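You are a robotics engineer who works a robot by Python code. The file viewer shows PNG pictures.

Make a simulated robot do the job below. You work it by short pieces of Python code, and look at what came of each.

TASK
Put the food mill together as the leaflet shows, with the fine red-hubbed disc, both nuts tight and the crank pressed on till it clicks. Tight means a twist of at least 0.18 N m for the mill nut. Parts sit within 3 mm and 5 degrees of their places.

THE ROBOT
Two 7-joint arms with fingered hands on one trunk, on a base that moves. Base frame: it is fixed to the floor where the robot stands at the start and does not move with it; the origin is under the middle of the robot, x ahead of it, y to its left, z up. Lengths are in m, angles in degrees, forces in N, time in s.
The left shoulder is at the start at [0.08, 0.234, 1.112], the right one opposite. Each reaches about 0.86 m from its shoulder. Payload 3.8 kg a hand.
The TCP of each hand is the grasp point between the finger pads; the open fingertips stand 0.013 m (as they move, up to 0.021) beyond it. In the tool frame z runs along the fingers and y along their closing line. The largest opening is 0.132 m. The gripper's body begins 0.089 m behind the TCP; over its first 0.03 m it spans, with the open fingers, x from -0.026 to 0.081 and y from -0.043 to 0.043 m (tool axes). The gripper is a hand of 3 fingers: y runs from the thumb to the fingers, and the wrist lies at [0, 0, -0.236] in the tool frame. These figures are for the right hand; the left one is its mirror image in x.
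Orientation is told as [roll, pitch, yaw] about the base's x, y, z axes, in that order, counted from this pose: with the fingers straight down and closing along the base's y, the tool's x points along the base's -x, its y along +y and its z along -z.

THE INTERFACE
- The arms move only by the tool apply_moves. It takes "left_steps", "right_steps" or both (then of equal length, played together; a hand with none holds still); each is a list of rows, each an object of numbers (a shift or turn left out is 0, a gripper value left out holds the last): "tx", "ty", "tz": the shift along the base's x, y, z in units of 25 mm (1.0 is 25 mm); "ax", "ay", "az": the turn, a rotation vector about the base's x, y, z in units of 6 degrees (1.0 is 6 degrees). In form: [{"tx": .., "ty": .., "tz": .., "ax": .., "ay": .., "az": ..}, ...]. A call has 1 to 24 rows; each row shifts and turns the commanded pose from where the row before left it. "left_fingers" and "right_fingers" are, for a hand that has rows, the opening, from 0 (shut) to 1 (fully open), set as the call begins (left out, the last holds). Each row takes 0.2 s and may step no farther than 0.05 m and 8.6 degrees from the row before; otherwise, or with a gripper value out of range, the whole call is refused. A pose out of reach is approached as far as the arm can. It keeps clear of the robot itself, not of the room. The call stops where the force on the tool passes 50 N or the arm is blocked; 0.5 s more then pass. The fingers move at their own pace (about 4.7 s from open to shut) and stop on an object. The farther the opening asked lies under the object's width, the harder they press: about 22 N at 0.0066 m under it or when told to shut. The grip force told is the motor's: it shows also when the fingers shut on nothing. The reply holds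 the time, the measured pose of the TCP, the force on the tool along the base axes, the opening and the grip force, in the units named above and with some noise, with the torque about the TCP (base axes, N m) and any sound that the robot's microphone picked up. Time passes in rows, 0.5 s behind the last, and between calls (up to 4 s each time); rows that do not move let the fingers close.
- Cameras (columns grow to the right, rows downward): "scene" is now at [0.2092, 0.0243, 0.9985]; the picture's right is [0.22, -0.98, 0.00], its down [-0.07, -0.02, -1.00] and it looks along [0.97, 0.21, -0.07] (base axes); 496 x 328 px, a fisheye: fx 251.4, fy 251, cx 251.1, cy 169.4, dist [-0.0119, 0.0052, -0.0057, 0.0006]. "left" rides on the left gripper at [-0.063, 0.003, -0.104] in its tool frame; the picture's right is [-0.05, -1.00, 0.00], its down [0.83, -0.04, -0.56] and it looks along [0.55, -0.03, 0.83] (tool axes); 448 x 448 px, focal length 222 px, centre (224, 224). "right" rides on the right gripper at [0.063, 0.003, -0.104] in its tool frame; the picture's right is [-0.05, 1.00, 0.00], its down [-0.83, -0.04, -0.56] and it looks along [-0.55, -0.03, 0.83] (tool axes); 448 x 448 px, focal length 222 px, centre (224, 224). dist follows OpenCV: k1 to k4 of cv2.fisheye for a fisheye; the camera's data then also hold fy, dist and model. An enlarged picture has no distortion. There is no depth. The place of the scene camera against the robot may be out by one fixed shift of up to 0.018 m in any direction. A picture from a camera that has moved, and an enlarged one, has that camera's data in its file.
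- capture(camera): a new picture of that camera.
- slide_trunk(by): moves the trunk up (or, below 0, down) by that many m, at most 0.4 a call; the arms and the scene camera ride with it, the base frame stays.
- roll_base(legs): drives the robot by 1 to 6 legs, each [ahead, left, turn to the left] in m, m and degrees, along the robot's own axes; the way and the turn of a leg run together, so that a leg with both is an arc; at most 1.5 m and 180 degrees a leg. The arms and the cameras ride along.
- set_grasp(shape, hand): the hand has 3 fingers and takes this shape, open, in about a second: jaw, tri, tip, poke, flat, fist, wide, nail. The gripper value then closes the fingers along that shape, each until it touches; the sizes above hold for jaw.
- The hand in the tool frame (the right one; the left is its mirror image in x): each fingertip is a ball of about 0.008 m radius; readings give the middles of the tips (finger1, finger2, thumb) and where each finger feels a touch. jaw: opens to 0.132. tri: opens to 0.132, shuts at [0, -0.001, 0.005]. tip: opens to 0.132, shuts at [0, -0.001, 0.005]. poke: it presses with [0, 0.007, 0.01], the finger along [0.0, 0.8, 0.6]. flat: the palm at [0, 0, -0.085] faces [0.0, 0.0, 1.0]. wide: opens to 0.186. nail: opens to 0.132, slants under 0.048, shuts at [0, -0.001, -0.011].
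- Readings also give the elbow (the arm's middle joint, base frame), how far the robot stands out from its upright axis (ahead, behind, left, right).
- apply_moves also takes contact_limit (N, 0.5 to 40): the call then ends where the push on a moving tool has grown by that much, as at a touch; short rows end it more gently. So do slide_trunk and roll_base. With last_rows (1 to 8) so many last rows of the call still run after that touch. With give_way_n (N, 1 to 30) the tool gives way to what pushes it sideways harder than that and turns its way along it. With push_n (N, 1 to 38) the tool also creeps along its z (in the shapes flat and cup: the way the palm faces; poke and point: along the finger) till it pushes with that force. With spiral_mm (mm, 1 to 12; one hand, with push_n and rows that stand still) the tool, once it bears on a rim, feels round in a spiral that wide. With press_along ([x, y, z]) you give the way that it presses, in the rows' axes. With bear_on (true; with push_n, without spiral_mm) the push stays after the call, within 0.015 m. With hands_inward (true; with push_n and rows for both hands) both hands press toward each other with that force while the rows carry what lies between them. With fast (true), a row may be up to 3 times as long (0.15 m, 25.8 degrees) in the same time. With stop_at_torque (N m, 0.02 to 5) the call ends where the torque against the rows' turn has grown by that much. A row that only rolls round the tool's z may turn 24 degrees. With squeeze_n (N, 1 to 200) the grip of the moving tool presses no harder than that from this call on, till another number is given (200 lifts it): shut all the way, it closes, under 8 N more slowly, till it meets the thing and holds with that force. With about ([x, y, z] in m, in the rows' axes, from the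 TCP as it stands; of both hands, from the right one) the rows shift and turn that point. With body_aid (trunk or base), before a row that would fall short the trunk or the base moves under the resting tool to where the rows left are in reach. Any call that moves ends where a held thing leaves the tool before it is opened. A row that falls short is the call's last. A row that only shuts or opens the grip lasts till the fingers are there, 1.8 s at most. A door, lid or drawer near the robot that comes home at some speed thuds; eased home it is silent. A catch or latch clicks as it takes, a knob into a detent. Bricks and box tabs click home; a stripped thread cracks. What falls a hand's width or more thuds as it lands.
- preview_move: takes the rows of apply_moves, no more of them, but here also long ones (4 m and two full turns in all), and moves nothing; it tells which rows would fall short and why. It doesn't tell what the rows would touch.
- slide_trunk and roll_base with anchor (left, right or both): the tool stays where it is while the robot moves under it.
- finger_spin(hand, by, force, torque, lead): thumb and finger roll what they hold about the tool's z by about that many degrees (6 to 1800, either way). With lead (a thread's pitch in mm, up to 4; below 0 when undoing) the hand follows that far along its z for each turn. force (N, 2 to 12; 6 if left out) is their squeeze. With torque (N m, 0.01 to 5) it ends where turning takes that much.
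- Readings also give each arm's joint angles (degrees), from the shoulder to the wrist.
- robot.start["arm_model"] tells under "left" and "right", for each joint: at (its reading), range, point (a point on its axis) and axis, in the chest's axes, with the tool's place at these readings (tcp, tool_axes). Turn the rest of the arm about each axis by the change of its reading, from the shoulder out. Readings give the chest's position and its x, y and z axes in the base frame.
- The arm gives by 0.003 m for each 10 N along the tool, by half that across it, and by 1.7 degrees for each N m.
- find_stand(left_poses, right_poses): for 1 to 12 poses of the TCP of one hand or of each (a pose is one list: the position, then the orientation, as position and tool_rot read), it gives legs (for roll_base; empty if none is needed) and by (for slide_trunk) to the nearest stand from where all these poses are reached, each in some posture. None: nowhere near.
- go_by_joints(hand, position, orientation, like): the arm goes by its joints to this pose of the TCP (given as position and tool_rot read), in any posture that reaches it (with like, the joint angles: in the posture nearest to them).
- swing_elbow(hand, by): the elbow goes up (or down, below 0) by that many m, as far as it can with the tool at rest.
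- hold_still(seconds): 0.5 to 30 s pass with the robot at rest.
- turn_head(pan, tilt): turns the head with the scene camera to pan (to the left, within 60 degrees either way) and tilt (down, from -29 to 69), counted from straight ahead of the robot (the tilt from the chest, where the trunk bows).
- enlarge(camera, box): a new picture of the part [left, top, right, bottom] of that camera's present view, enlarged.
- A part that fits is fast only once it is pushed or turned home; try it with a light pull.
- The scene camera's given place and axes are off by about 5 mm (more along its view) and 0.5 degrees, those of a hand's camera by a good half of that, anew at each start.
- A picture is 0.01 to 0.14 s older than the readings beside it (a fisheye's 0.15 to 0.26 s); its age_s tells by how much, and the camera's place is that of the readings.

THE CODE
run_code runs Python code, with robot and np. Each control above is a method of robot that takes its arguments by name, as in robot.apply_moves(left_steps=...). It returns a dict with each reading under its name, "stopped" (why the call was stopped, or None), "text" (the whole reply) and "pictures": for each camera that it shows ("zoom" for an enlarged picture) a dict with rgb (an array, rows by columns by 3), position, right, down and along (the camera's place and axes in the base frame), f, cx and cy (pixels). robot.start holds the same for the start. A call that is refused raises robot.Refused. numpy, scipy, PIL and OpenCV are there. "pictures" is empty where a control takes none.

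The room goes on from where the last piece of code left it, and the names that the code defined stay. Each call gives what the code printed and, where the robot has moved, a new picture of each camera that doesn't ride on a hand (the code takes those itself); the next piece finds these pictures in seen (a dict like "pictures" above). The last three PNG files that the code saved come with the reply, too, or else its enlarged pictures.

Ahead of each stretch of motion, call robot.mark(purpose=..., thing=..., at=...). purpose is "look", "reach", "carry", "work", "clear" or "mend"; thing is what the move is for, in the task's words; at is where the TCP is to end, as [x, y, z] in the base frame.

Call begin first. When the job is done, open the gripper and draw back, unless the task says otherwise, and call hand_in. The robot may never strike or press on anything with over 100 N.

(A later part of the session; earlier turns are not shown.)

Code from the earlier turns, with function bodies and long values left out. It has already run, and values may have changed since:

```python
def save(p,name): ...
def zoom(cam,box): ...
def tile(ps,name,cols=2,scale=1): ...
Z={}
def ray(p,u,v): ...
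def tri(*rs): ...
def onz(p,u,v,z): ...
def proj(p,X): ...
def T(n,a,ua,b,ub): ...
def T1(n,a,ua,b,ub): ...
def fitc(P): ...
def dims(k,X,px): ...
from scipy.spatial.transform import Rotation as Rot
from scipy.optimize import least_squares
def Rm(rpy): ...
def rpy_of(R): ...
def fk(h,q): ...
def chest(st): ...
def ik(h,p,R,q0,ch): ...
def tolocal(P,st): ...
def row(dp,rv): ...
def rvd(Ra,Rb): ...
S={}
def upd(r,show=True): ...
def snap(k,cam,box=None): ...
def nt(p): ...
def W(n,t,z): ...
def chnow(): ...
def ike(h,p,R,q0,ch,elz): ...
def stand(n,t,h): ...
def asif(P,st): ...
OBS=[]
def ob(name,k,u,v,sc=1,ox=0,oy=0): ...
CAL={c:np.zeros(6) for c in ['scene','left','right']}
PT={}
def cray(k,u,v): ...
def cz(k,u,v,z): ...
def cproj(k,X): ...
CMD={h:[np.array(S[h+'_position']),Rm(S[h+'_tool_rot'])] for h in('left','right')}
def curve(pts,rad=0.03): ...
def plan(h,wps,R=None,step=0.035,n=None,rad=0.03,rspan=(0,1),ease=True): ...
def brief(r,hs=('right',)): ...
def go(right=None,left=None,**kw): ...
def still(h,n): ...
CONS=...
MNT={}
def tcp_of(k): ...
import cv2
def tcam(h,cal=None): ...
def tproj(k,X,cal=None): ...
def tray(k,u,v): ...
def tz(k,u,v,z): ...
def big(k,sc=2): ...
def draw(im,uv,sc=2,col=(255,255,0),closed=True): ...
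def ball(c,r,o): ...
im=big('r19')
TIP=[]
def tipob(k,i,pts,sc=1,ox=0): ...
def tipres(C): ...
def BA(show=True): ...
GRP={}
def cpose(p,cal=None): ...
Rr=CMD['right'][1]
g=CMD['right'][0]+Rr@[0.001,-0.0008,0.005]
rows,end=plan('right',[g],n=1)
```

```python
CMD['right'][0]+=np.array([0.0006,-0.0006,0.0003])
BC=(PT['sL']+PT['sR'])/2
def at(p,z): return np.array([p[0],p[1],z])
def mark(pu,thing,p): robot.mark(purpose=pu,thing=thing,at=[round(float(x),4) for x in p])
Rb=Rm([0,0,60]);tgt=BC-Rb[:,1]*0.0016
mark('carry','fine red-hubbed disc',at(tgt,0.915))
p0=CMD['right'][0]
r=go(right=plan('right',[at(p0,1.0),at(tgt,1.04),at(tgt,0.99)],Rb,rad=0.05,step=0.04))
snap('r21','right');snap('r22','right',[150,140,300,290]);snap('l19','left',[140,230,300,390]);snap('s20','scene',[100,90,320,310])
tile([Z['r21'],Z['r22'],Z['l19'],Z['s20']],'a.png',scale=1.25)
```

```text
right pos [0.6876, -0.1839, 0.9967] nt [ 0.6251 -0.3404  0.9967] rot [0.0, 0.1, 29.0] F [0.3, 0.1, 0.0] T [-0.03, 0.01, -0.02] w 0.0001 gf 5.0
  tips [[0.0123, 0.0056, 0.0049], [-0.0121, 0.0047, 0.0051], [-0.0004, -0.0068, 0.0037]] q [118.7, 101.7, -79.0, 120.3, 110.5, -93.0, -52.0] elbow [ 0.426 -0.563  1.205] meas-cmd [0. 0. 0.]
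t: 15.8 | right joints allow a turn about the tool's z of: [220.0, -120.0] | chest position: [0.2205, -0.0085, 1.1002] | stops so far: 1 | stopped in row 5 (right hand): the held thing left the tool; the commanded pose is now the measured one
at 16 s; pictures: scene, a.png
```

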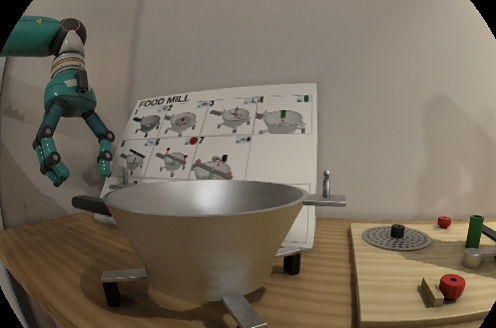

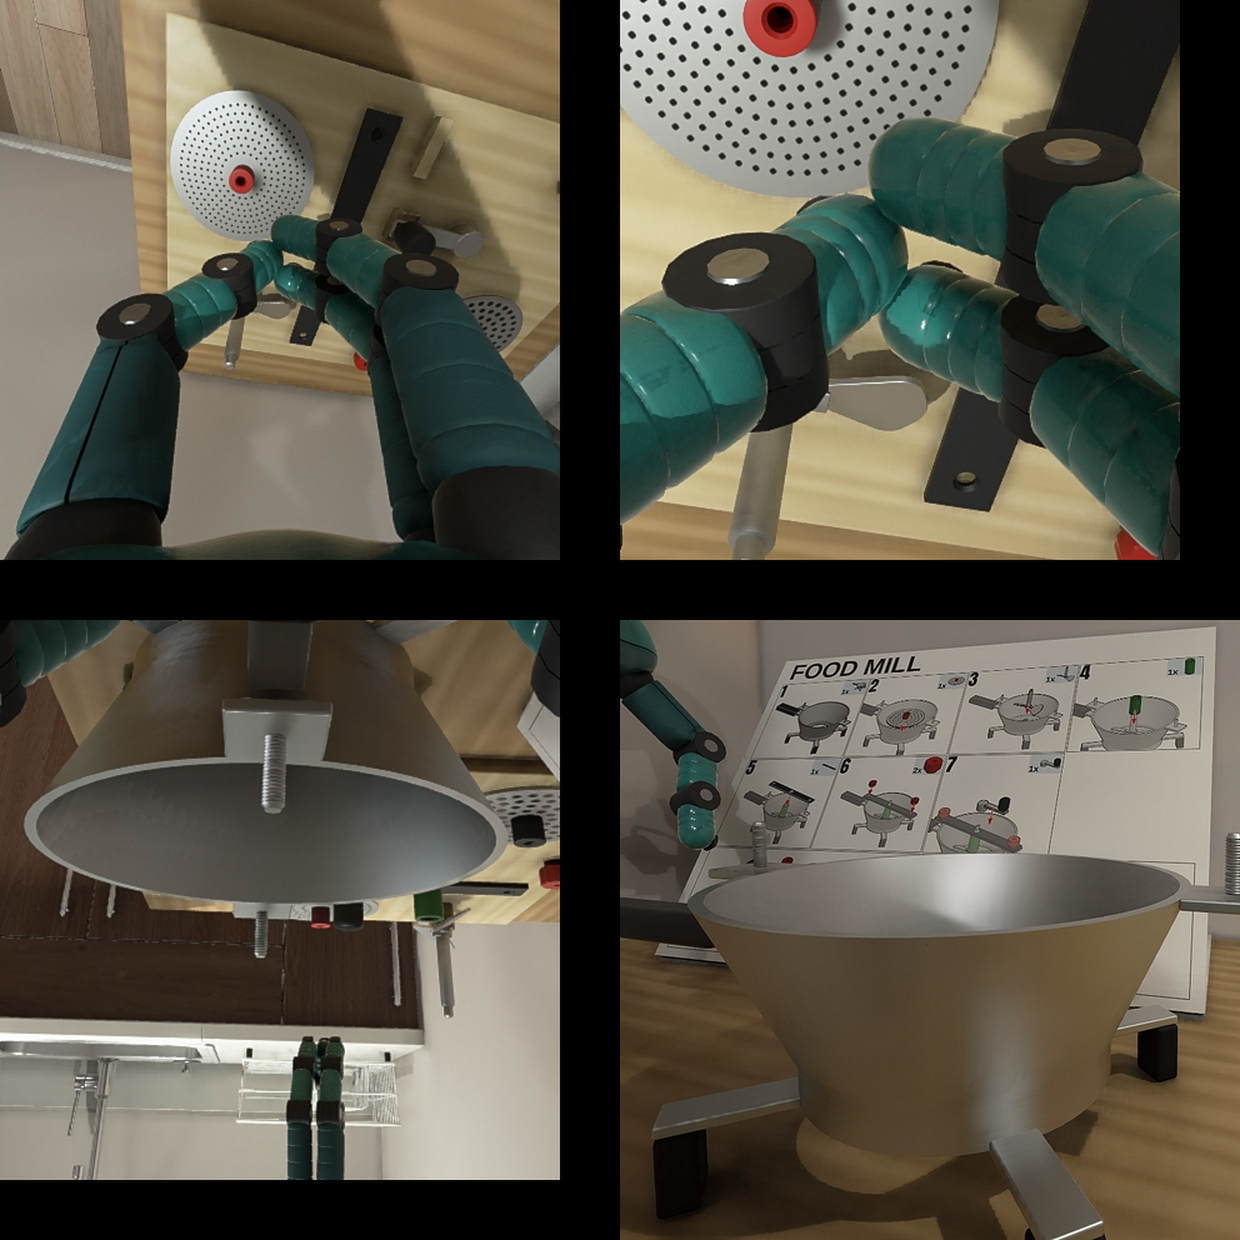

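```python
snap('r23','right',[156,107,231,182]);snap('r24','right',[165,245,265,345]);tile([Z['r23'],Z['r24']],'a.png',scale=1.5)
print(cz('r22',(779-620)/1.25,21/1.25,PT['hub'][2]),PT['hub'])
print(tz('r20',234,210,-0.0004), tproj('r20',[0,0.001,-0.0004]))
```

```text
[ 0.6956 -0.2126  0.8889] [ 0.6969 -0.2071  0.8889]
[ 0.0009  0.0019 -0.0004] [228.7668 214.9076]
at 16 s; pictures: a.png
```

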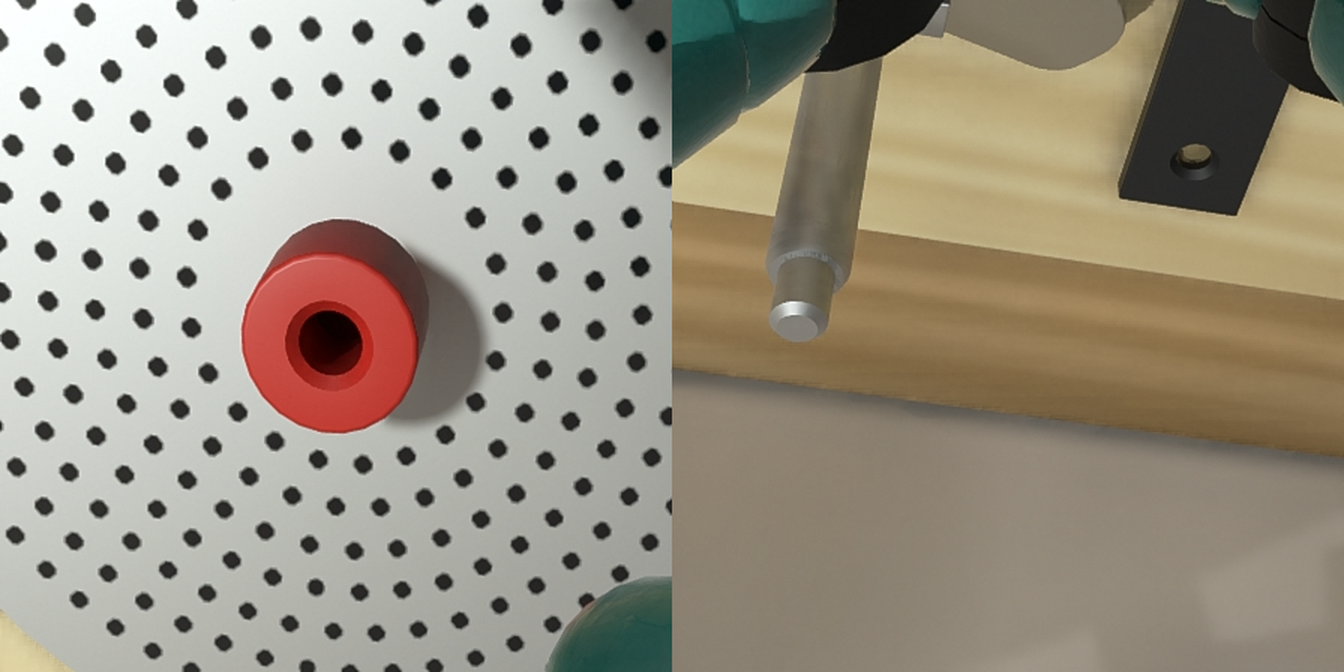

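```python
ob('rotor','r24',798,328,1.5,672);ob('barF','r24',1194,162,1.5,672);BA(['hub','rotor'])
hub2=cz('r23',329/1.5,345/1.5,PT['hub'][2]);print(hub2)
CMD['right'][1]=Rm([0,0,29]);Rr=CMD['right'][1];g=hub2-Rr[:,1]*0.0015
mark('mend','fine red-hubbed disc',at(g,0.886))
r=go(right=plan('right',[at(g,0.94),at(g,0.893)],n=7),right_fingers=0.24)
r=go(right=plan('right',[at(g,0.883)],n=8,ease=False),contact_limit=2)
snap('r25','right',[150,140,300,290]);snap('l20','left',[215,290,260,335])
tile([Z['r25'],Z['l20']],'a.png',scale=1.5)
```

```text
scene [-9.8  5.5 -0.7] [0.17 0.71 0.06] sd [1.  1.3 0.9] [0.11 0.12 0.07]
left [ 0.2 -1.3 -2.4] [ 0.22 -0.1  -0.08] sd [1.  1.1 1.3] [0.11 0.17 0.16]
right [-0.1  0.9  6.8] [-0.11  0.1  -0.04] sd [0.4 0.4 1. ] [0.11 0.11 0.11]
hub [ 0.6971 -0.2071  0.8889] nt [ 0.6288 -0.3652  0.8889] [0.8 0.6 1.2]
rotor [ 0.799  -0.1707  0.9634] nt [ 0.7364 -0.3537  0.9634] [1.2 0.7 1.2]
mean 0.19 [(('rotor', 's1'), 0.6), (('rotor', 'r1'), 0.6), (('barF', 'r7'), 0.5), (('sR', 'r8'), 0.4)] grp 1.8 tips 0.58 0.0085
[ 0.695  -0.2125  0.8889]
right pos [0.6946, -0.2158, 0.8934] nt [ 0.6244 -0.3731  0.8934] rot [0.1, 0.1, 28.9] F [0.4, 0.5, 1.0] T [-0.01, 0.0, -0.02] w 0.0324 gf 0.1
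  tips [[0.0119, 0.0241, 0.0044], [-0.0135, 0.0237, 0.0048], [-0.0002, -0.0246, 0.0039]] q [105.3, 104.5, -85.0, 123.1, 100.3, -77.6, -56.3] elbow [ 0.411 -0.572  1.185] meas-cmd [-1.1 -2.   0.4]
t: 17.6 | right joints allow a turn about the tool's z of: [220.0, -110.0] | chest position: [0.2204, -0.0088, 1.1002] | stops so far: 1
right pos [0.6955, -0.214, 0.887] nt [ 0.6257 -0.3715  0.887 ] rot [0.1, 0.1, 28.9] F [0.4, -0.3, 0.3] T [0.03, -0.01, -0.02] w 0.0325 gf 0.1
  tips [[0.0119, 0.0241, 0.0044], [-0.0135, 0.0237, 0.0048], [-0.0002, -0.0246, 0.0039]] q [104.6, 104.3, -85.3, 123.3, 99.6, -76.6, -56.0] elbow [ 0.417 -0.574  1.189] meas-cmd [0. 0. 0.]
t: 19.3 | right joints allow a turn about the tool's z of: [220.0, -110.0] | chest position: [0.2204, -0.0088, 1.1002] | stops so far: 1 | stopped in row 6 (right hand): the force on the tool changed by as much as was asked; the commanded pose now lies on the row's line, as far along as the tool got
at 19 s; pictures: scene, a.png
```

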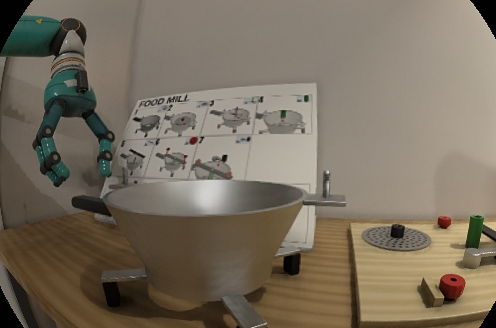

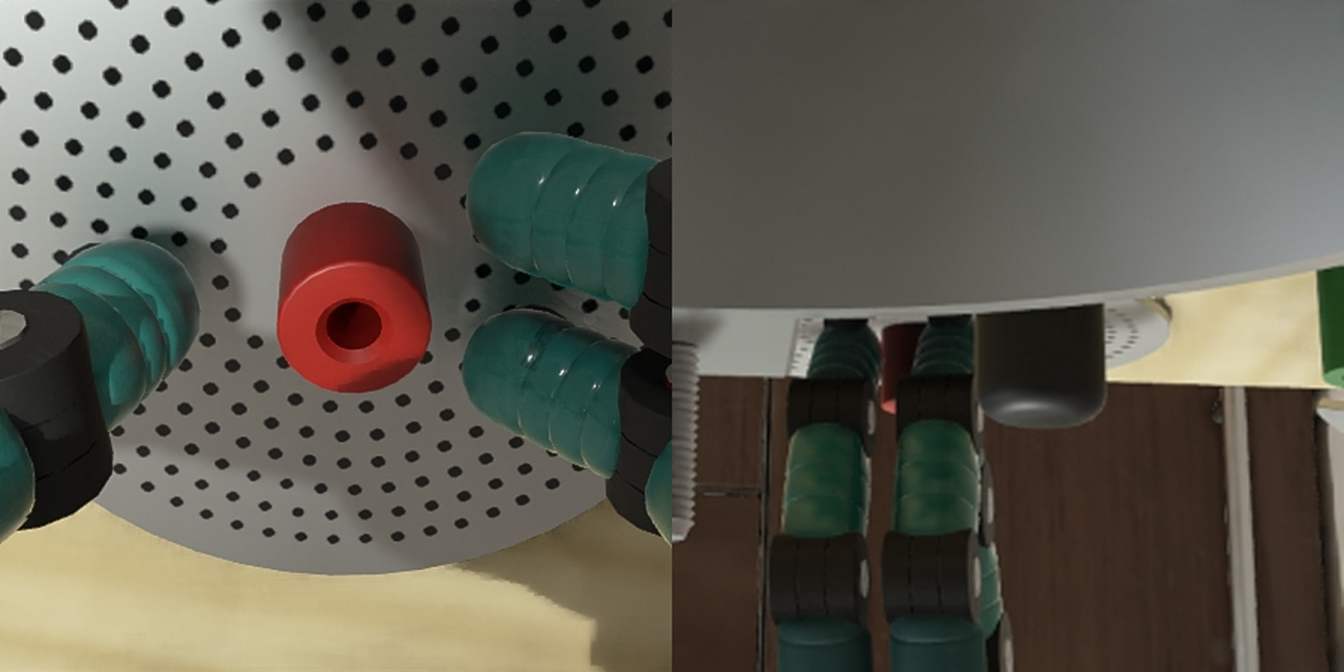

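```python
print(tz('r25',354/1.5,330/1.5,-0.002))
r=go(right=still('right',8),right_fingers=0.0,squeeze_n=5)
snap('r26','right',[150,140,300,290])
mark('carry','fine red-hubbed disc',at(tgt,0.915))
r=go(right=plan('right',[CMD['right'][0]+[0,0,0.012]],n=2,ease=False))
snap('r27','right',[150,140,300,290]);snap('l21','left',[205,290,255,340])
tile([Z['r26'],Z['r27'],Z['l21']],'a.png',cols=3,scale=1.25)
```

```text
[-0.0001  0.0022 -0.002 ]
right pos [0.6956, -0.2141, 0.8872] nt [ 0.6258 -0.3717  0.8872] rot [0.2, 0.0, 29.1] F [0.3, 0.0, 0.2] T [0.0, -0.03, 0.02] w 0.01 gf 3.1
  tips [[0.0122, 0.0113, 0.0055], [-0.0113, 0.0128, 0.0043], [0.0002, -0.0139, 0.0043]] q [104.6, 104.3, -85.3, 123.3, 99.6, -76.6, -56.0] elbow [ 0.417 -0.574  1.189] meas-cmd [ 0.1 -0.1  0.2]
t: 22.5 | left_mean force: [-0.01, -0.06, 0.04] | right_mean force: [-0.01, -0.04, 0.6] | right_touch: [[0.0073, 0.0052, 0.0055], [-0.007, 0.0071, 0.0046], [0.0003, -0.0072, 0.0038]] | right joints allow a turn about the tool's z of: [220.0, -110.0] | chest position: [0.2204, -0.0088, 1.1002] | stops so far: 1
right pos [0.6952, -0.2153, 0.8999] nt [ 0.6251 -0.3727  0.8999] rot [0.2, 0.0, 29.1] F [-0.9, -0.1, -0.5] T [0.0, 0.01, -0.01] w 0.0086 gf 5.4
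  tips [[0.0123, 0.0116, 0.0056], [-0.0113, 0.0128, 0.0043], [0.0002, -0.0139, 0.0043]] q [105.6, 104.8, -84.1, 123.2, 100.9, -78.5, -56.3] elbow [ 0.408 -0.575  1.188] meas-cmd [-0.3 -1.3  0.9]
t: 23.4 | right_touch: [[0.0073, 0.0074, 0.0056], [-0.0082, 0.0068, 0.0047], [-0.0001, -0.0078, 0.0041]] | right joints allow a turn about the tool's z of: [220.0, -110.0] | chest position: [0.2204, -0.0088, 1.1002] | stops so far: 1
at 23 s; pictures: scene, a.png
```

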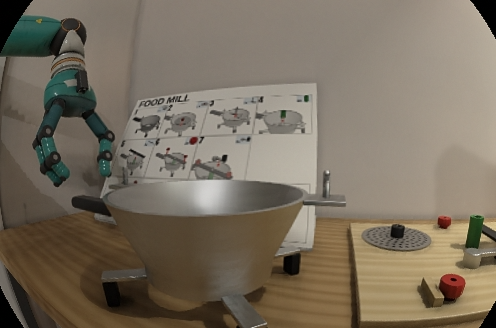

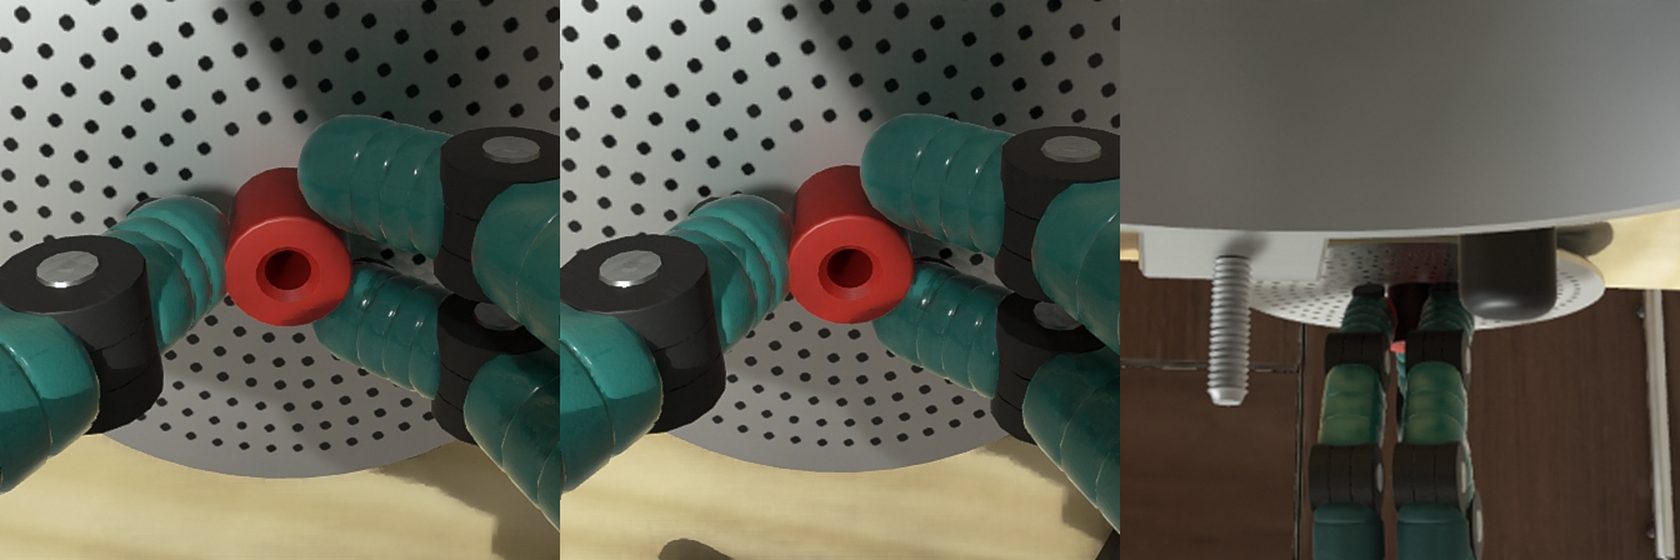

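```python
snap('r28','right',[150,140,300,290]);snap('l22','left',[205,290,255,340])
tile([Z['r27'],Z['r28'],Z['l22']],'a.png',cols=3,scale=1.25)
print(robot.capture(camera='right')['text'])
```

```text
taken
at 23 s; pictures: a.png
```

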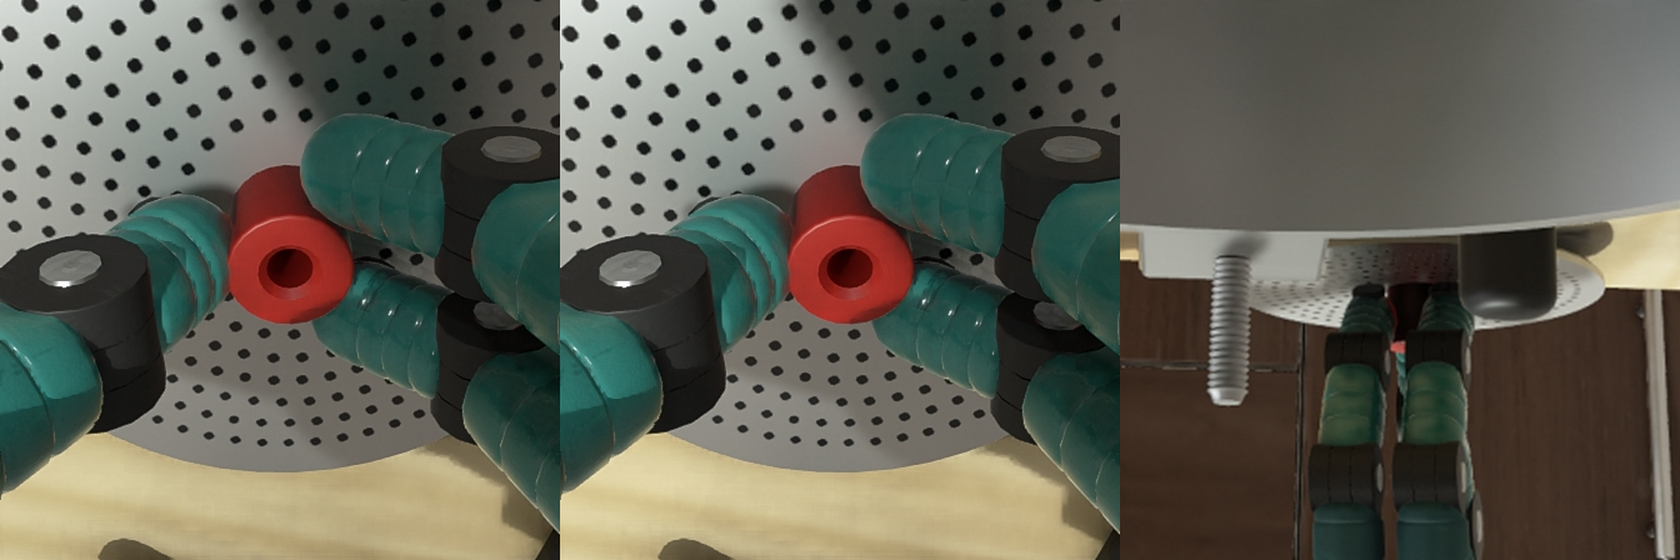

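```python
CMD['right'][0]+=np.array([-0.0002,-0.0006,0.0004])
r=go(right=plan('right',[CMD['right'][0]+[0,0,0.045]],n=5))
snap('r29','right',[150,140,300,290]);snap('l23','left',[205,305,260,360])
tile([Z['r27'],Z['r29'],Z['l23']],'a.png',cols=3,scale=1.25)
```

```text
right pos [0.6954, -0.2146, 0.9436] nt [ 0.6254 -0.3721  0.9436] rot [0.1, 0.0, 28.8] F [-0.9, -0.1, -1.9] T [0.01, -0.02, 0.02] w 0.0089 gf 5.3
  tips [[0.0123, 0.0116, 0.0056], [-0.0113, 0.0128, 0.0043], [0.0002, -0.0139, 0.0043]] q [109.1, 105.8, -79.6, 121.8, 105.5, -85.4, -57.1] elbow [ 0.405 -0.575  1.195] meas-cmd [ 0.1 -0.  -0.8]
t: 24.7 | right_touch: [[0.0072, 0.0068, 0.005], [-0.0081, 0.007, 0.0054], [-0.0004, -0.0068, 0.0042]] | right joints allow a turn about the tool's z of: [230.0, -110.0] | chest position: [0.2204, -0.0088, 1.1002] | stops so far: 1
at 25 s; pictures: scene, a.png
```

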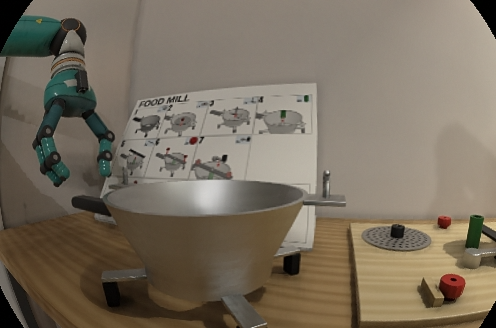

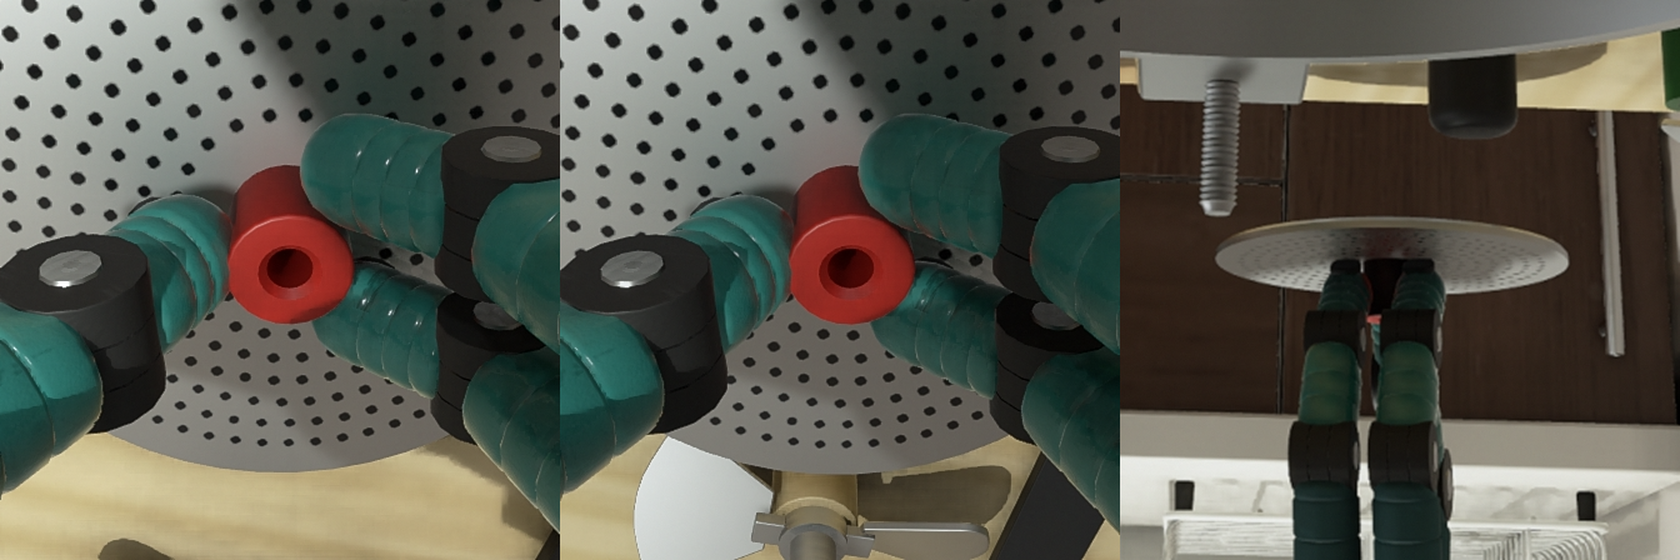

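```python
Rb=Rm([0,0,50]);tgt=BC-Rb@[0.0003,0.0018,0]
r=go(right=plan('right',[W(0.615,-0.33,0.975),W(0.575,-0.10,1.022),at(tgt,1.022),at(tgt,0.99)],Rb,rad=0.04,n=24))
snap('r30','right');snap('l24','left',[140,230,300,390]);snap('s21','scene',[100,90,320,310])
tile([Z['r30'],Z['l24'],Z['s21']],'a.png',cols=3,scale=1.25)
```

```text
right pos [0.5271, 0.2368, 0.9918] nt [0.568  0.1062 0.9918] rot [0.0, 0.2, 49.8] F [0.0, 0.0, -0.9] T [-0.01, 0.01, 0.03] w 0.009 gf 5.6
  tips [[0.0123, 0.0116, 0.0056], [-0.0113, 0.0128, 0.0043], [0.0002, -0.0139, 0.0043]] q [132.3, 25.0, -77.9, 86.3, 109.2, -89.5, -28.3] elbow [ 0.582 -0.194  1.219] meas-cmd [ 0.5 -0.4  1.8]
t: 29.9 | right_touch: [[0.0074, 0.0064, 0.0047], [-0.0077, 0.0078, 0.0047], [-0.0005, -0.0068, 0.004]] | right joints allow a turn about the tool's z of: [230.0, -140.0] | chest position: [0.2206, -0.0088, 1.1002] | stops so far: 1
at 30 s; pictures: scene, a.png
```

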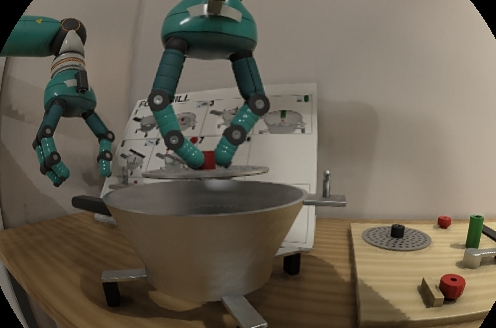

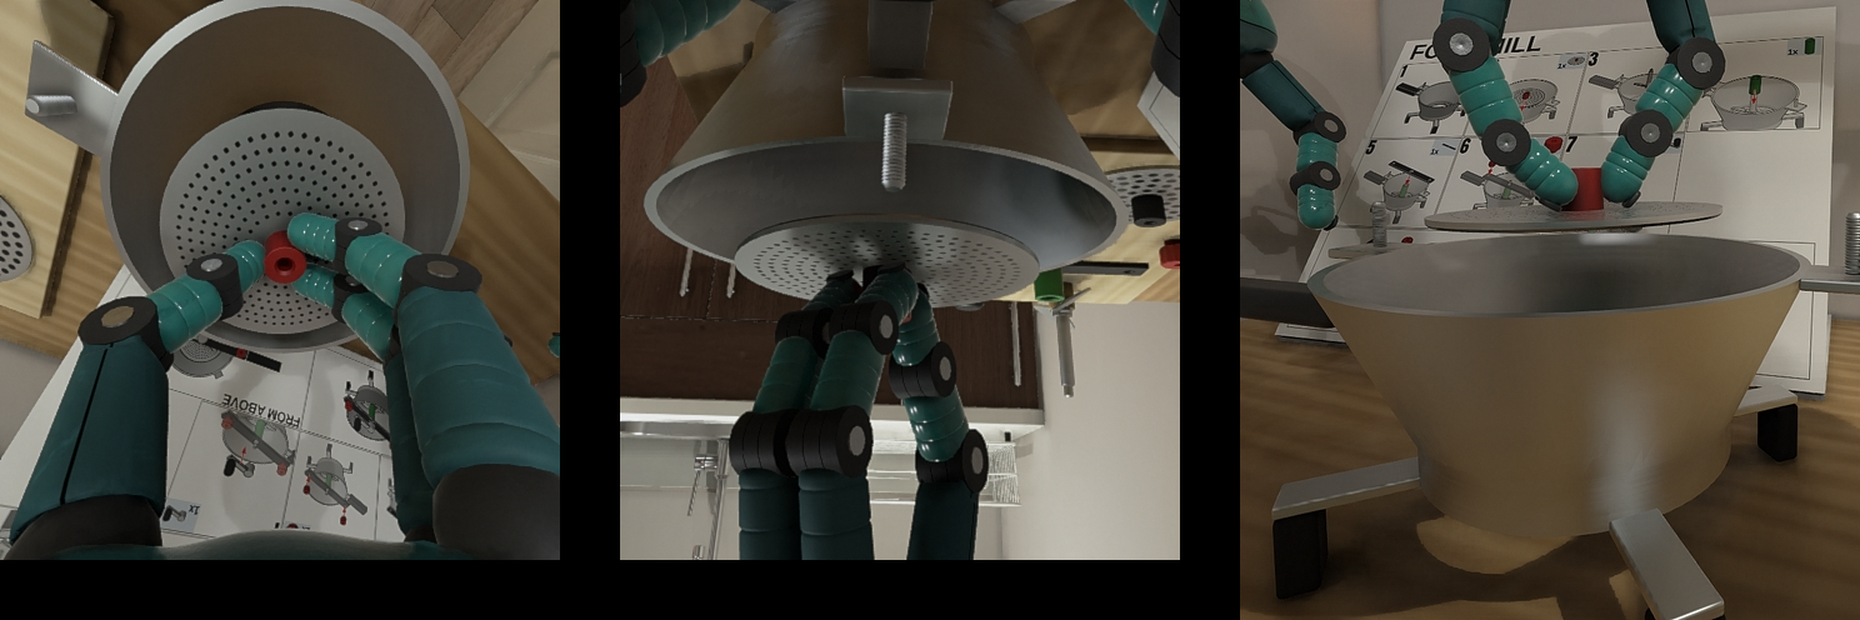

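```python
ob('sR','r30',33,106,1.25);BA(['sL','sR']);BC=(PT['sL']+PT['sR'])/2
def circ3(pts,c0,r0,level=False):
    rs=[cray(*p) for p in pts]
    def f(x):
        n=np.array([x[4],x[5],1]);n/=np.linalg.norm(n);a=np.cross(n,[0,1,0]);a/=np.linalg.norm(a);b=np.cross(n,a)
        t=np.linspace(0,2*np.pi,3000)[:,None];C=x[:3]+x[3]*(np.cos(t)*a+np.sin(t)*b);out=[]
        for o,d in rs:
            X=o+d*((x[:3]-o)@n)/(d@n);out.append(np.sign(np.linalg.norm(X-x[:3])-x[3])*np.linalg.norm(np.cross(C-o,d),axis=1).min())
        return np.r_[np.array(out)*1000,x[4:]*(1e4 if level else 0.1)]
    s=least_squares(f,np.r_[c0,r0,0,0],x_scale=[.001]*4+[.02]*2,diff_step=None);return s.x[:3],s.x[3],np.degrees(s.x[4:]),s.fun.round(1)
def P_(k,pts,sc=1,ox=0,oy=0): return [(k,(u-ox)/sc,(v-oy)/sc) for u,v in pts]
c,rr,tl,e=circ3(P_('l24',[(735,265),(1040,270),(890,219),(980,302),(780,294)],1.25,620)+P_('s21',[(1425,221),(1722,208),(1570,226),(1670,202)],1.25,1240)+P_('r30',[(160,222),(283,108),(405,218),(283,333)],1.25),at(BC,0.977),0.054)
print(c,rr,tl,e,'off',(c-BC)*1000)
print(circ3(P_('l24',[(644,205),(1130,212),(890,138)],1.25,620)+P_('s21',[(1309,281),(1580,320),(1580,235)],1.25,1240)+P_('r30',[(102,175),(469,160),(300,351),(226,7)],1.25),at(BC,0.958),0.085,True))
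print('seat',circ3(P_('l3',[(330,2),(251,180),(300,328),(405,388),(520,327),(584,150),(527,3)],2)+P_('l10',[(360,680),(400,538),(400,790)],1,0,448)+P_('r11',[(720,235),(830,352),(760,108)],1,448),at(BC,0.89),0.046,True))
```

```text
scene [-9.9  5.4 -0.6] [0.17 0.72 0.06] sd [0.9 1.3 0.9] [0.11 0.11 0.07]
left [ 0.2 -1.3 -2.4] [ 0.23 -0.1  -0.09] sd [1.  1.1 1.2] [0.11 0.17 0.15]
right [-0.1  0.8  6.8] [-0.11  0.09 -0.03] sd [0.4 0.4 1. ] [0.1  0.11 0.1 ]
sL [0.501  0.3374 0.9787] nt [0.5663 0.2101 0.9787] [0.6 0.6 1.1]
sR [0.5492 0.1389 0.9787] nt [0.5664 0.0059 0.9787] [0.6 0.6 1.1]
mean 0.19 [(('rotor', 's1'), 0.6), (('rotor', 'r1'), 0.5), (('barF', 'r7'), 0.5), (('sR', 'r8'), 0.4)] grp 1.8 tips 0.58 0.0085
[0.5254 0.2377 0.9753] 0.05510494134441111 [-0.8168  2.3234] [ 0.4  0.4  0.6 -1.3 -0.4  0.8  0.9 -0.1  1.6 -0.6 -0.1 -0.6 -0.7 -0.   0. ] off [ 0.276  -0.4424 -3.382 ]
(array([0.525 , 0.2385, 0.958 ]), np.float64(0.08805936022109116), array([ 0.    , -0.0001]), array([ 1.9,  0.9, -1.7, -0.8,  0.7, -0.6,  0. ,  0.1, -0.4, -1.2,  0. , -0. ]))
seat (array([0.5257, 0.2389, 0.8861]), np.float64(0.048120813190456795), array([-0.,  0.]), array([-0.2, -0.4, -1.6,  0.5, -0.5,  0.7,  0.7, -0.5,  1.8,  0.9, -1.3, -0.4,  0.2, -0. ,  0. ]))
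at 30 s; pictures: none, as the robot has not moved
```

```python
dR=Rot.from_rotvec(np.radians([2.3,0.8,0])).as_matrix();Rn=dR@CMD['right'][1]
g=CMD['right'][0]-(c-BC)*[1,1,0]+(dR@[0,0,0.015]-[0,0,0.015])
r=go(right=plan('right',[at(g,0.914)],Rn,n=7))
if not r['stopped']:
    r=go(right=plan('right',[at(g,0.896)],n=12,ease=False),contact_limit=2)
snap('r31','right');snap('r32','right',[110,60,340,290])
tile([Z['r31'],Z['r32']],'a.png',scale=1.5)
```

```text
right pos [0.527, 0.2374, 0.9139] nt [0.568  0.1068 0.9139] rot [2.2, -1.1, 50.1] F [-0.2, -0.1, -0.5] T [0.02, 0.03, 0.01] w 0.009 gf 5.0
  tips [[0.0123, 0.0116, 0.0056], [-0.0113, 0.0128, 0.0043], [0.0002, -0.0139, 0.0043]] q [125.4, 25.1, -82.0, 91.8, 102.0, -80.8, -25.9] elbow [ 0.596 -0.2    1.177] meas-cmd [ 0.5  0.3 -0.1]
t: 31.8 | right_touch: [[0.0071, 0.0063, 0.0055], [-0.0079, 0.0065, 0.005], [0.0, -0.0075, 0.0036]] | right joints allow a turn about the tool's z of: [230.0, -140.0] | chest position: [0.2205, -0.0088, 1.1001] | stops so far: 1
right pos [0.5264, 0.237, 0.9079] nt [0.5674 0.1066 0.9079] rot [2.2, -1.2, 50.1] F [0.6, -0.7, 0.3] T [-0.02, 0.01, 0.0] w 0.0093 gf 4.8
  tips [[0.0123, 0.0116, 0.0056], [-0.0113, 0.0128, 0.0043], [0.0002, -0.0139, 0.0043]] q [124.8, 24.8, -82.3, 91.9, 101.4, -80.5, -25.8] elbow [ 0.594 -0.199  1.176] meas-cmd [0. 0. 0.]
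t: 33.6 | right_touch: [[0.0069, 0.0066, 0.0051], [-0.0082, 0.0064, 0.0054], [0.0012, -0.0081, 0.0057]] | right joints allow a turn about the tool's z of: [230.0, -140.0] | chest position: [0.2204, -0.0088, 1.1001] | stops so far: 1 | stopped in row 6 (right hand): the force on the tool changed by as much as was asked; the commanded pose now lies on the row's line, as far along as the tool got
at 34 s; pictures: scene, a.png
```

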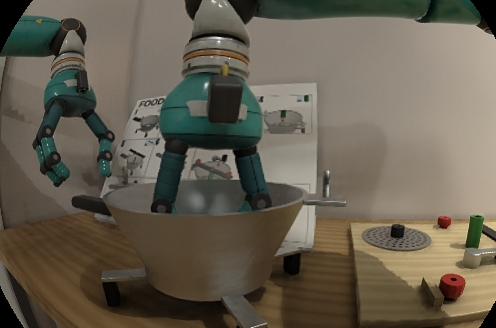

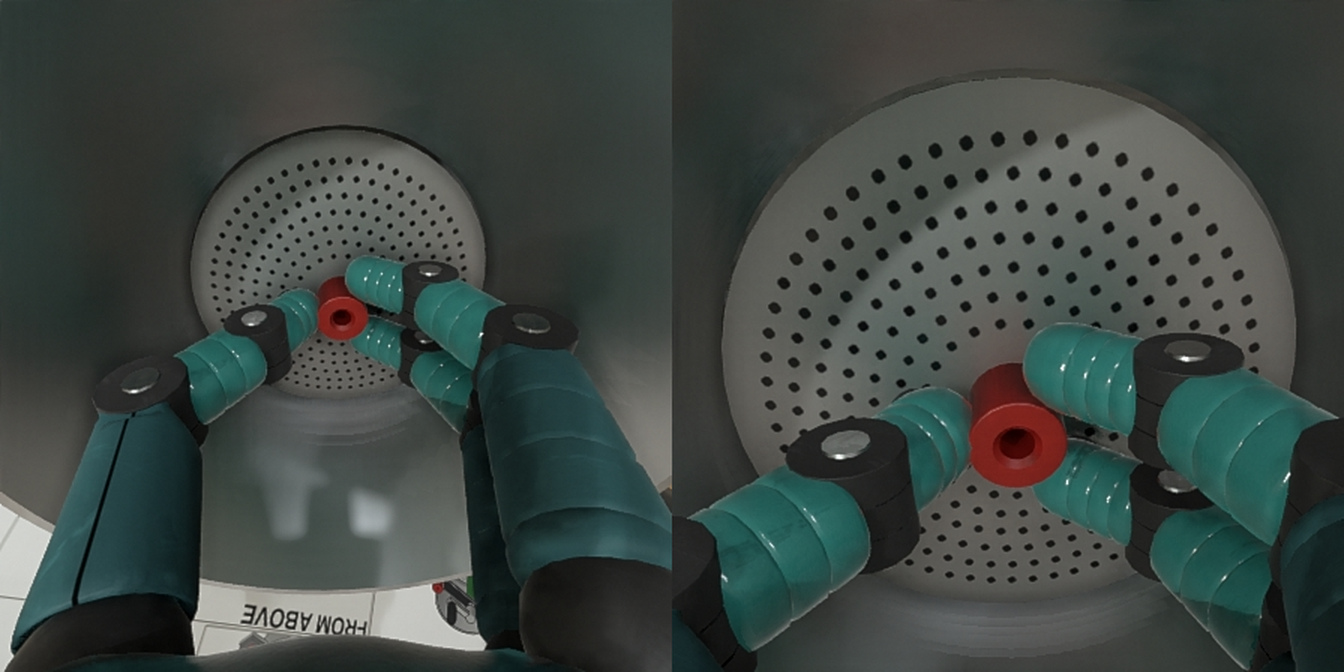

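```python
def circz(pts,cxy):
    def f(x): return [1000*(np.linalg.norm(cz(k,u,v,x[0])[:2]-cxy[:2])-x[1]) for k,u,v in pts]
    s=least_squares(f,[0.89,0.055],x_scale=.001);return s.x,s.fun.round(1)
print('seat outer',circz(P_('l3',[(275,5),(223,180),(280,350),(405,418),(612,150)],2)+P_('r8',[(269,200),(170,305),(200,140)])+P_('l10',[(339,720)],1,0,448)+P_('r11',[(830,378),(703,250)],1,448),BC))
print('seat inner top',circz(P_('l10',[(360,680),(400,538),(400,790)],1,0,448)+P_('r11',[(720,235),(760,108)],1,448)+P_('l3',[(251,180)],2)+P_('r8',[(111,235)]),BC))
im=big('s21')
def ring(c,r,n=90): t=np.linspace(0,2*np.pi,n)[:,None];return np.array(c)+r*(np.cos(t)*[1,0,0]+np.sin(t)*[0,1,0])
draw(im,cproj('s21',ring(at(BC,0.886),0.059)));draw(im,cproj('s21',ring(at(BC,0.9587),0.088)))
snap('r33','right',[170,220,280,330]);snap('r34','right',[120,70,230,180])
tile([im,big('r33',1),big('r34',1)],'a.png',cols=2)
print(circ3(P_('r32',[(722,345),(1296,325),(1020,78),(1010,600),(830,146),(1200,142)],1.5,672),at(BC,0.892),0.055))
```

```text
seat outer (array([0.8933, 0.055 ]), array([ 1.5,  1. , -0. ,  0.9, -0.9, -1.5,  1.2, -0.4,  0.2, -1.1, -1.1]))
seat inner top (array([0.8875, 0.0484]), array([-0.2,  3. ,  0.1, -1.4, -0.2, -0. , -1.2]))
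(array([0.4881, 0.1898, 1.0058]), np.float64(-1.352936442329022e-05), array([0.0003, 0.0027]), array([0., 0., 0., 0., 0., 0., 0., 0.]))
at 34 s; pictures: a.png
```

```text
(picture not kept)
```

```python
CMD['right'][0]=at(g,0.9077)
mark('clear','fine red-hubbed disc',at(g,1.0))
r=go(right=still('right',1),right_fingers=0.22)
snap('r35','right',[150,140,300,290])
r=go(right=plan('right',[at(g,0.995)],n=5),right_fingers=0.28)
snap('r36','right');snap('r37','right',[140,70,310,240])
tile([Z['r35'],Z['r36'],Z['r37']],'a.png',cols=3,scale=1.4)
```

```text
right pos [0.5265, 0.237, 0.9084] nt [0.5675 0.1066 0.9084] rot [2.2, -1.2, 50.1] F [0.0, -0.4, 2.1] T [-0.06, -0.03, -0.03] w 0.0327 gf 0.1
  tips [[0.0118, 0.0211, 0.005], [-0.0126, 0.0226, 0.0048], [0.0002, -0.0279, 0.0037]] q [124.8, 24.8, -82.3, 91.9, 101.4, -80.5, -25.8] elbow [ 0.594 -0.199  1.176] meas-cmd [ 0.  -0.1  0.7]
t: 35.1 | left_mean force: [0.12, 0.13, -0.01] | right_mean force: [-0.27, 0.03, 0.69] | right_touch: [-, -, [0.0055, -0.0312, 0.0137]] | right joints allow a turn about the tool's z of: [230.0, -140.0] | chest position: [0.2204, -0.0088, 1.1001] | stops so far: 1
right pos [0.5258, 0.2373, 0.9952] nt [0.5669 0.107  0.9952] rot [2.2, -1.2, 50.1] F [-0.6, -0.3, -0.2] T [0.03, -0.02, 0.01] w 0.0364 gf 0.1
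  tips [[0.0122, 0.0265, 0.0046], [-0.0124, 0.0259, 0.0051], [0.0002, -0.0279, 0.0037]] q [131.6, 26.9, -76.6, 88.4, 108.7, -88.0, -28.2] elbow [ 0.587 -0.202  1.22 ] meas-cmd [-0.7  0.2  0.2]
t: 36.6 | right joints allow a turn about the tool's z of: [230.0, -140.0] | chest position: [0.2204, -0.0088, 1.1002] | stops so far: 1
at 37 s; pictures: scene, a.png
```

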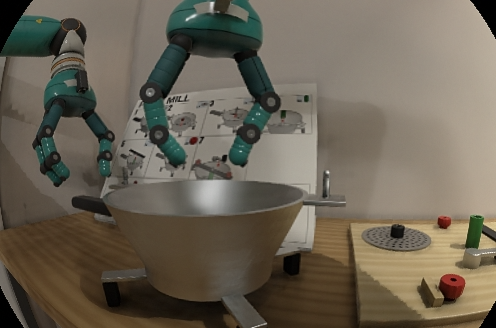

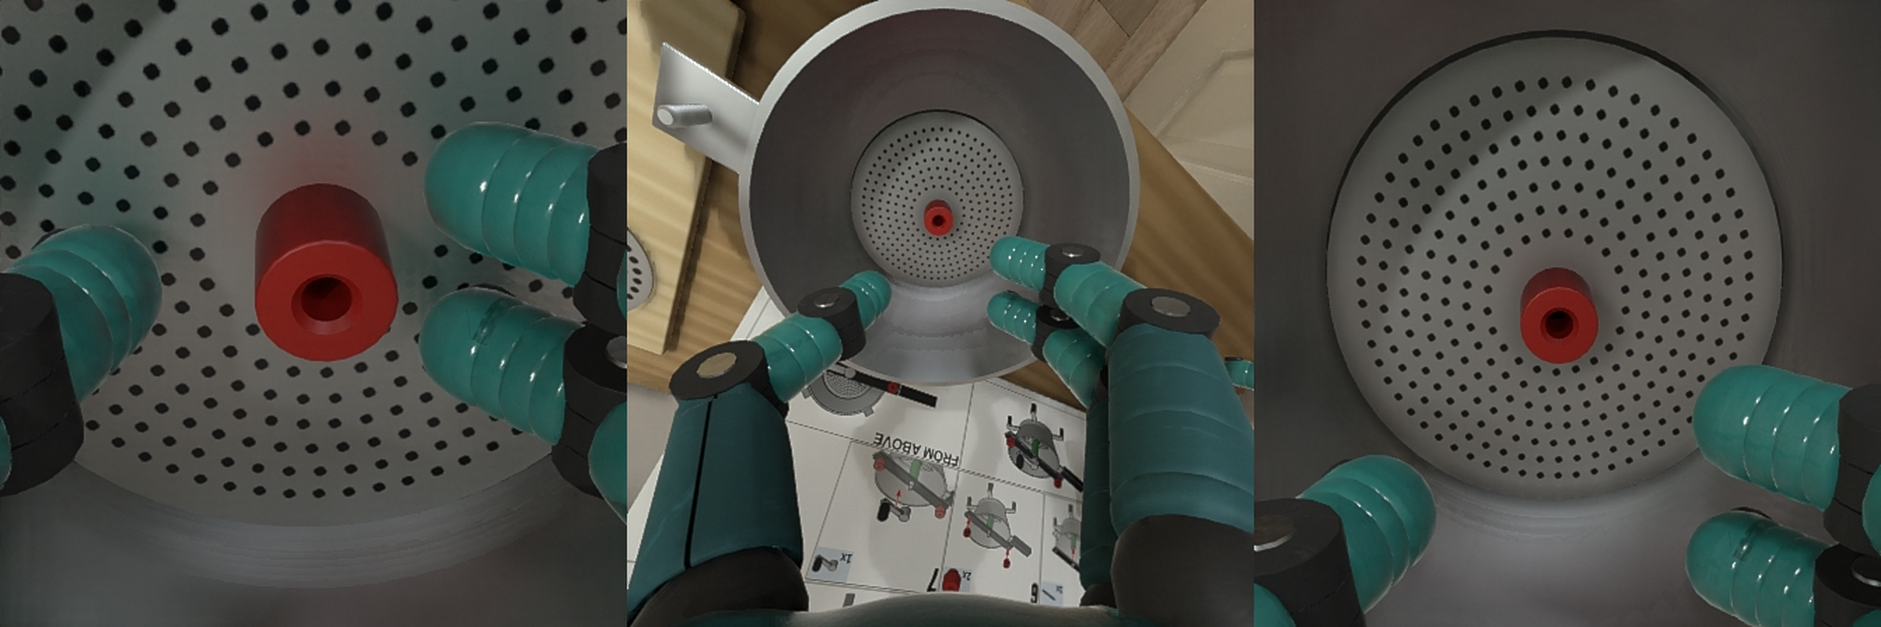

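```python
ob('hubB','r35',326,304,1.4);ob('hubB','r37',1559,325,1.4,1254.4);ob('sR','r36',665,116,1.4,627.2);BA(['sL','sR','hubB']);BC=(PT['sL']+PT['sR'])/2;print((PT['hubB']-BC)*1000)
from scipy import ndimage as ndi
def dots(k,lo=8,hi=400):
    g_=np.asarray(Z[k]['rgb']).astype(float).mean(2);bg=ndi.median_filter(g_,21);m=g_<0.62*bg
    lab,n=ndi.label(m);out=[]
    for i,sl in enumerate(ndi.find_objects(lab)):
        a=(lab[sl]==i+1).sum();h,w=sl[0].stop-sl[0].start,sl[1].stop-sl[1].start
        if lo<a<hi and max(h,w)<1.8*min(h,w) and a>0.55*h*w: y,x=ndi.center_of_mass(lab==i+1);out.append((x+.5,y+.5))
    return out
def discfit(k,c0):
    D=dots(k);rs=[cray(k,*d) for d in D];o=rs[0][0];dd=np.array([d for _,d in rs])
    def rad(x):
        n=np.array([x[2],x[3],1]);c=np.array([x[0],x[1],c0[2]]);return np.linalg.norm(o+dd*(((c-o)@n)/(dd@n))[:,None]-c,axis=1)
    x=np.array([c0[0],c0[1],0,0,0.0165,0.0062])
    for it in range(4):
        r_=rad(x);idx=np.round((r_-x[4])/x[5]);ok=(idx>=0)&(idx<=5)&(abs(r_-x[4]-idx*x[5])<0.002)
        s=least_squares(lambda x:(rad(x)-x[4]-idx*x[5])[ok]*1000,x,x_scale=.001,loss='soft_l1',f_scale=.2);x=s.x
    print(k,'centre',x[:2],'tilt',np.degrees(x[2:4]),'rings',x[4:],x[4]+5*x[5],ok.sum(),np.median(abs(s.fun)))
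discfit('r37',PT['hubB']-[0,0,0.015]);discfit('r23',hub2-[0,0,0.015]);discfit('r19',PT['hub']-[0,0,0.015])
```

```text
scene [-9.8  5.4 -0.6] [0.17 0.72 0.06] sd [0.8 1.3 0.9] [0.11 0.11 0.07]
left [ 0.2 -1.3 -2.5] [ 0.23 -0.1  -0.09] sd [1.  1.  1.2] [0.11 0.17 0.15]
right [-0.1  0.8  6.9] [-0.11  0.1  -0.02] sd [0.4 0.4 0.9] [0.1  0.11 0.09]
hubB [0.525  0.2379 0.9099] nt [0.5662 0.1078 0.9099] [1.1 1.5 4.1]
sL [0.501  0.3374 0.9787] nt [0.5663 0.2101 0.9787] [0.6 0.5 1.1]
sR [0.5492 0.1389 0.9787] nt [0.5665 0.0059 0.9787] [0.6 0.5 1.1]
mean 0.18 [(('rotor', 's1'), 0.6), (('rotor', 'r1'), 0.5), (('barF', 'r7'), 0.5), (('sR', 'r8'), 0.4)] grp 1.8 tips 0.58 0.0085
[ -0.1508  -0.2323 -68.8218]
r37 centre [0.5251 0.2382] tilt [ 0.1408 -1.0001] rings [0.0168 0.0061] 0.04729450330981329 202 0.8682139590406035
r23 centre [ 0.6958 -0.2126] tilt [ 3.5565 -0.4079] rings [0.0165 0.0064] 0.04855337502205302 108 1.081158827127393
r19 centre [ 0.6976 -0.2067] tilt [2.1366 1.4917] rings [0.0167 0.0063] 0.048344916318147954 118 0.8572312261132358
at 37 s; pictures: none, as the robot has not moved
```

```python
def discfit(k,c0):
    D=dots(k);rs=[cray(k,*d) for d in D];o=rs[0][0];dd=np.array([d for _,d in rs])
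    def rad(x):
        n=np.array([x[2],x[3],1]);c=np.array([x[0],x[1],c0[2]]);return np.linalg.norm(o+dd*(((c-o)@n)/(dd@n))[:,None]-c,axis=1)
    x=np.array([c0[0],c0[1],0,0,0.0165,0.00525])
    for it in range(4):
        r_=rad(x);idx=np.round((r_-x[4])/x[5]);ok=(idx>=0)&(idx<=6)&(abs(r_-x[4]-idx*x[5])<0.002)
        s=least_squares(lambda x:(rad(x)-x[4]-idx*x[5])[ok]*1000,x,x_scale=.001,loss='soft_l1',f_scale=.2);x=s.x
    print(k,'centre',x[:2],'tilt',np.degrees(x[2:4]),'outer ring',x[4]+6*x[5],ok.sum(),np.median(abs(s.fun)))
discfit('r37',at(PT['hubB'],0.8935));discfit('r23',hub2-[0,0,0.015]);discfit('r19',PT['hub']-[0,0,0.015])
Rr=Rm([0,0,45]);g=PT['rotor']-Rr[:,1]*0.003
mark('reach','rotor',at(g,0.951))
r=go(right=plan('right',[at(CMD['right'][0],1.02)+[0.01,-0.02,0],at(g,1.03),at(g,0.99)],Rr,step=0.045),right_fingers=0.22)
snap('r38','right',[150,130,300,280]);snap('l25','left',[235,290,300,355])
tile([Z['r38'],Z['l25']],'a.png',scale=2)
```

```text
r37 centre [0.5253 0.2386] tilt [-0.1656  0.0167] outer ring 0.04681543282907252 275 0.04013581002114755
r23 centre [ 0.6949 -0.2124] tilt [-0.052   0.1637] outer ring 0.046762150754068 169 0.04210629850146669
r19 centre [ 0.6968 -0.2071] tilt [-0.0488 -0.0127] outer ring 0.046889252312872984 156 0.03982734423638168
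right pos [0.8008, -0.1743, 0.9911] nt [ 0.7374 -0.3577  0.9911] rot [0.1, 0.3, 45.0] F [0.1, 0.3, 0.3] T [-0.02, -0.02, -0.01] w 0.0288 gf 0.1
  tips [[0.0117, 0.0215, 0.0049], [-0.0123, 0.0224, 0.0051], [0.0008, -0.0233, 0.0044]] q [111.6, 87.5, -75.0, 92.9, 104.2, -96.1, -81.6] elbow [ 0.494 -0.524  1.186] meas-cmd [-0.3 -1.5  1.1]
t: 40.2 | right joints allow a turn about the tool's z of: [250.0, -90.0] | chest position: [0.218, -0.0092, 1.1013] | stops so far: 1
at 40 s; pictures: scene, a.png
```

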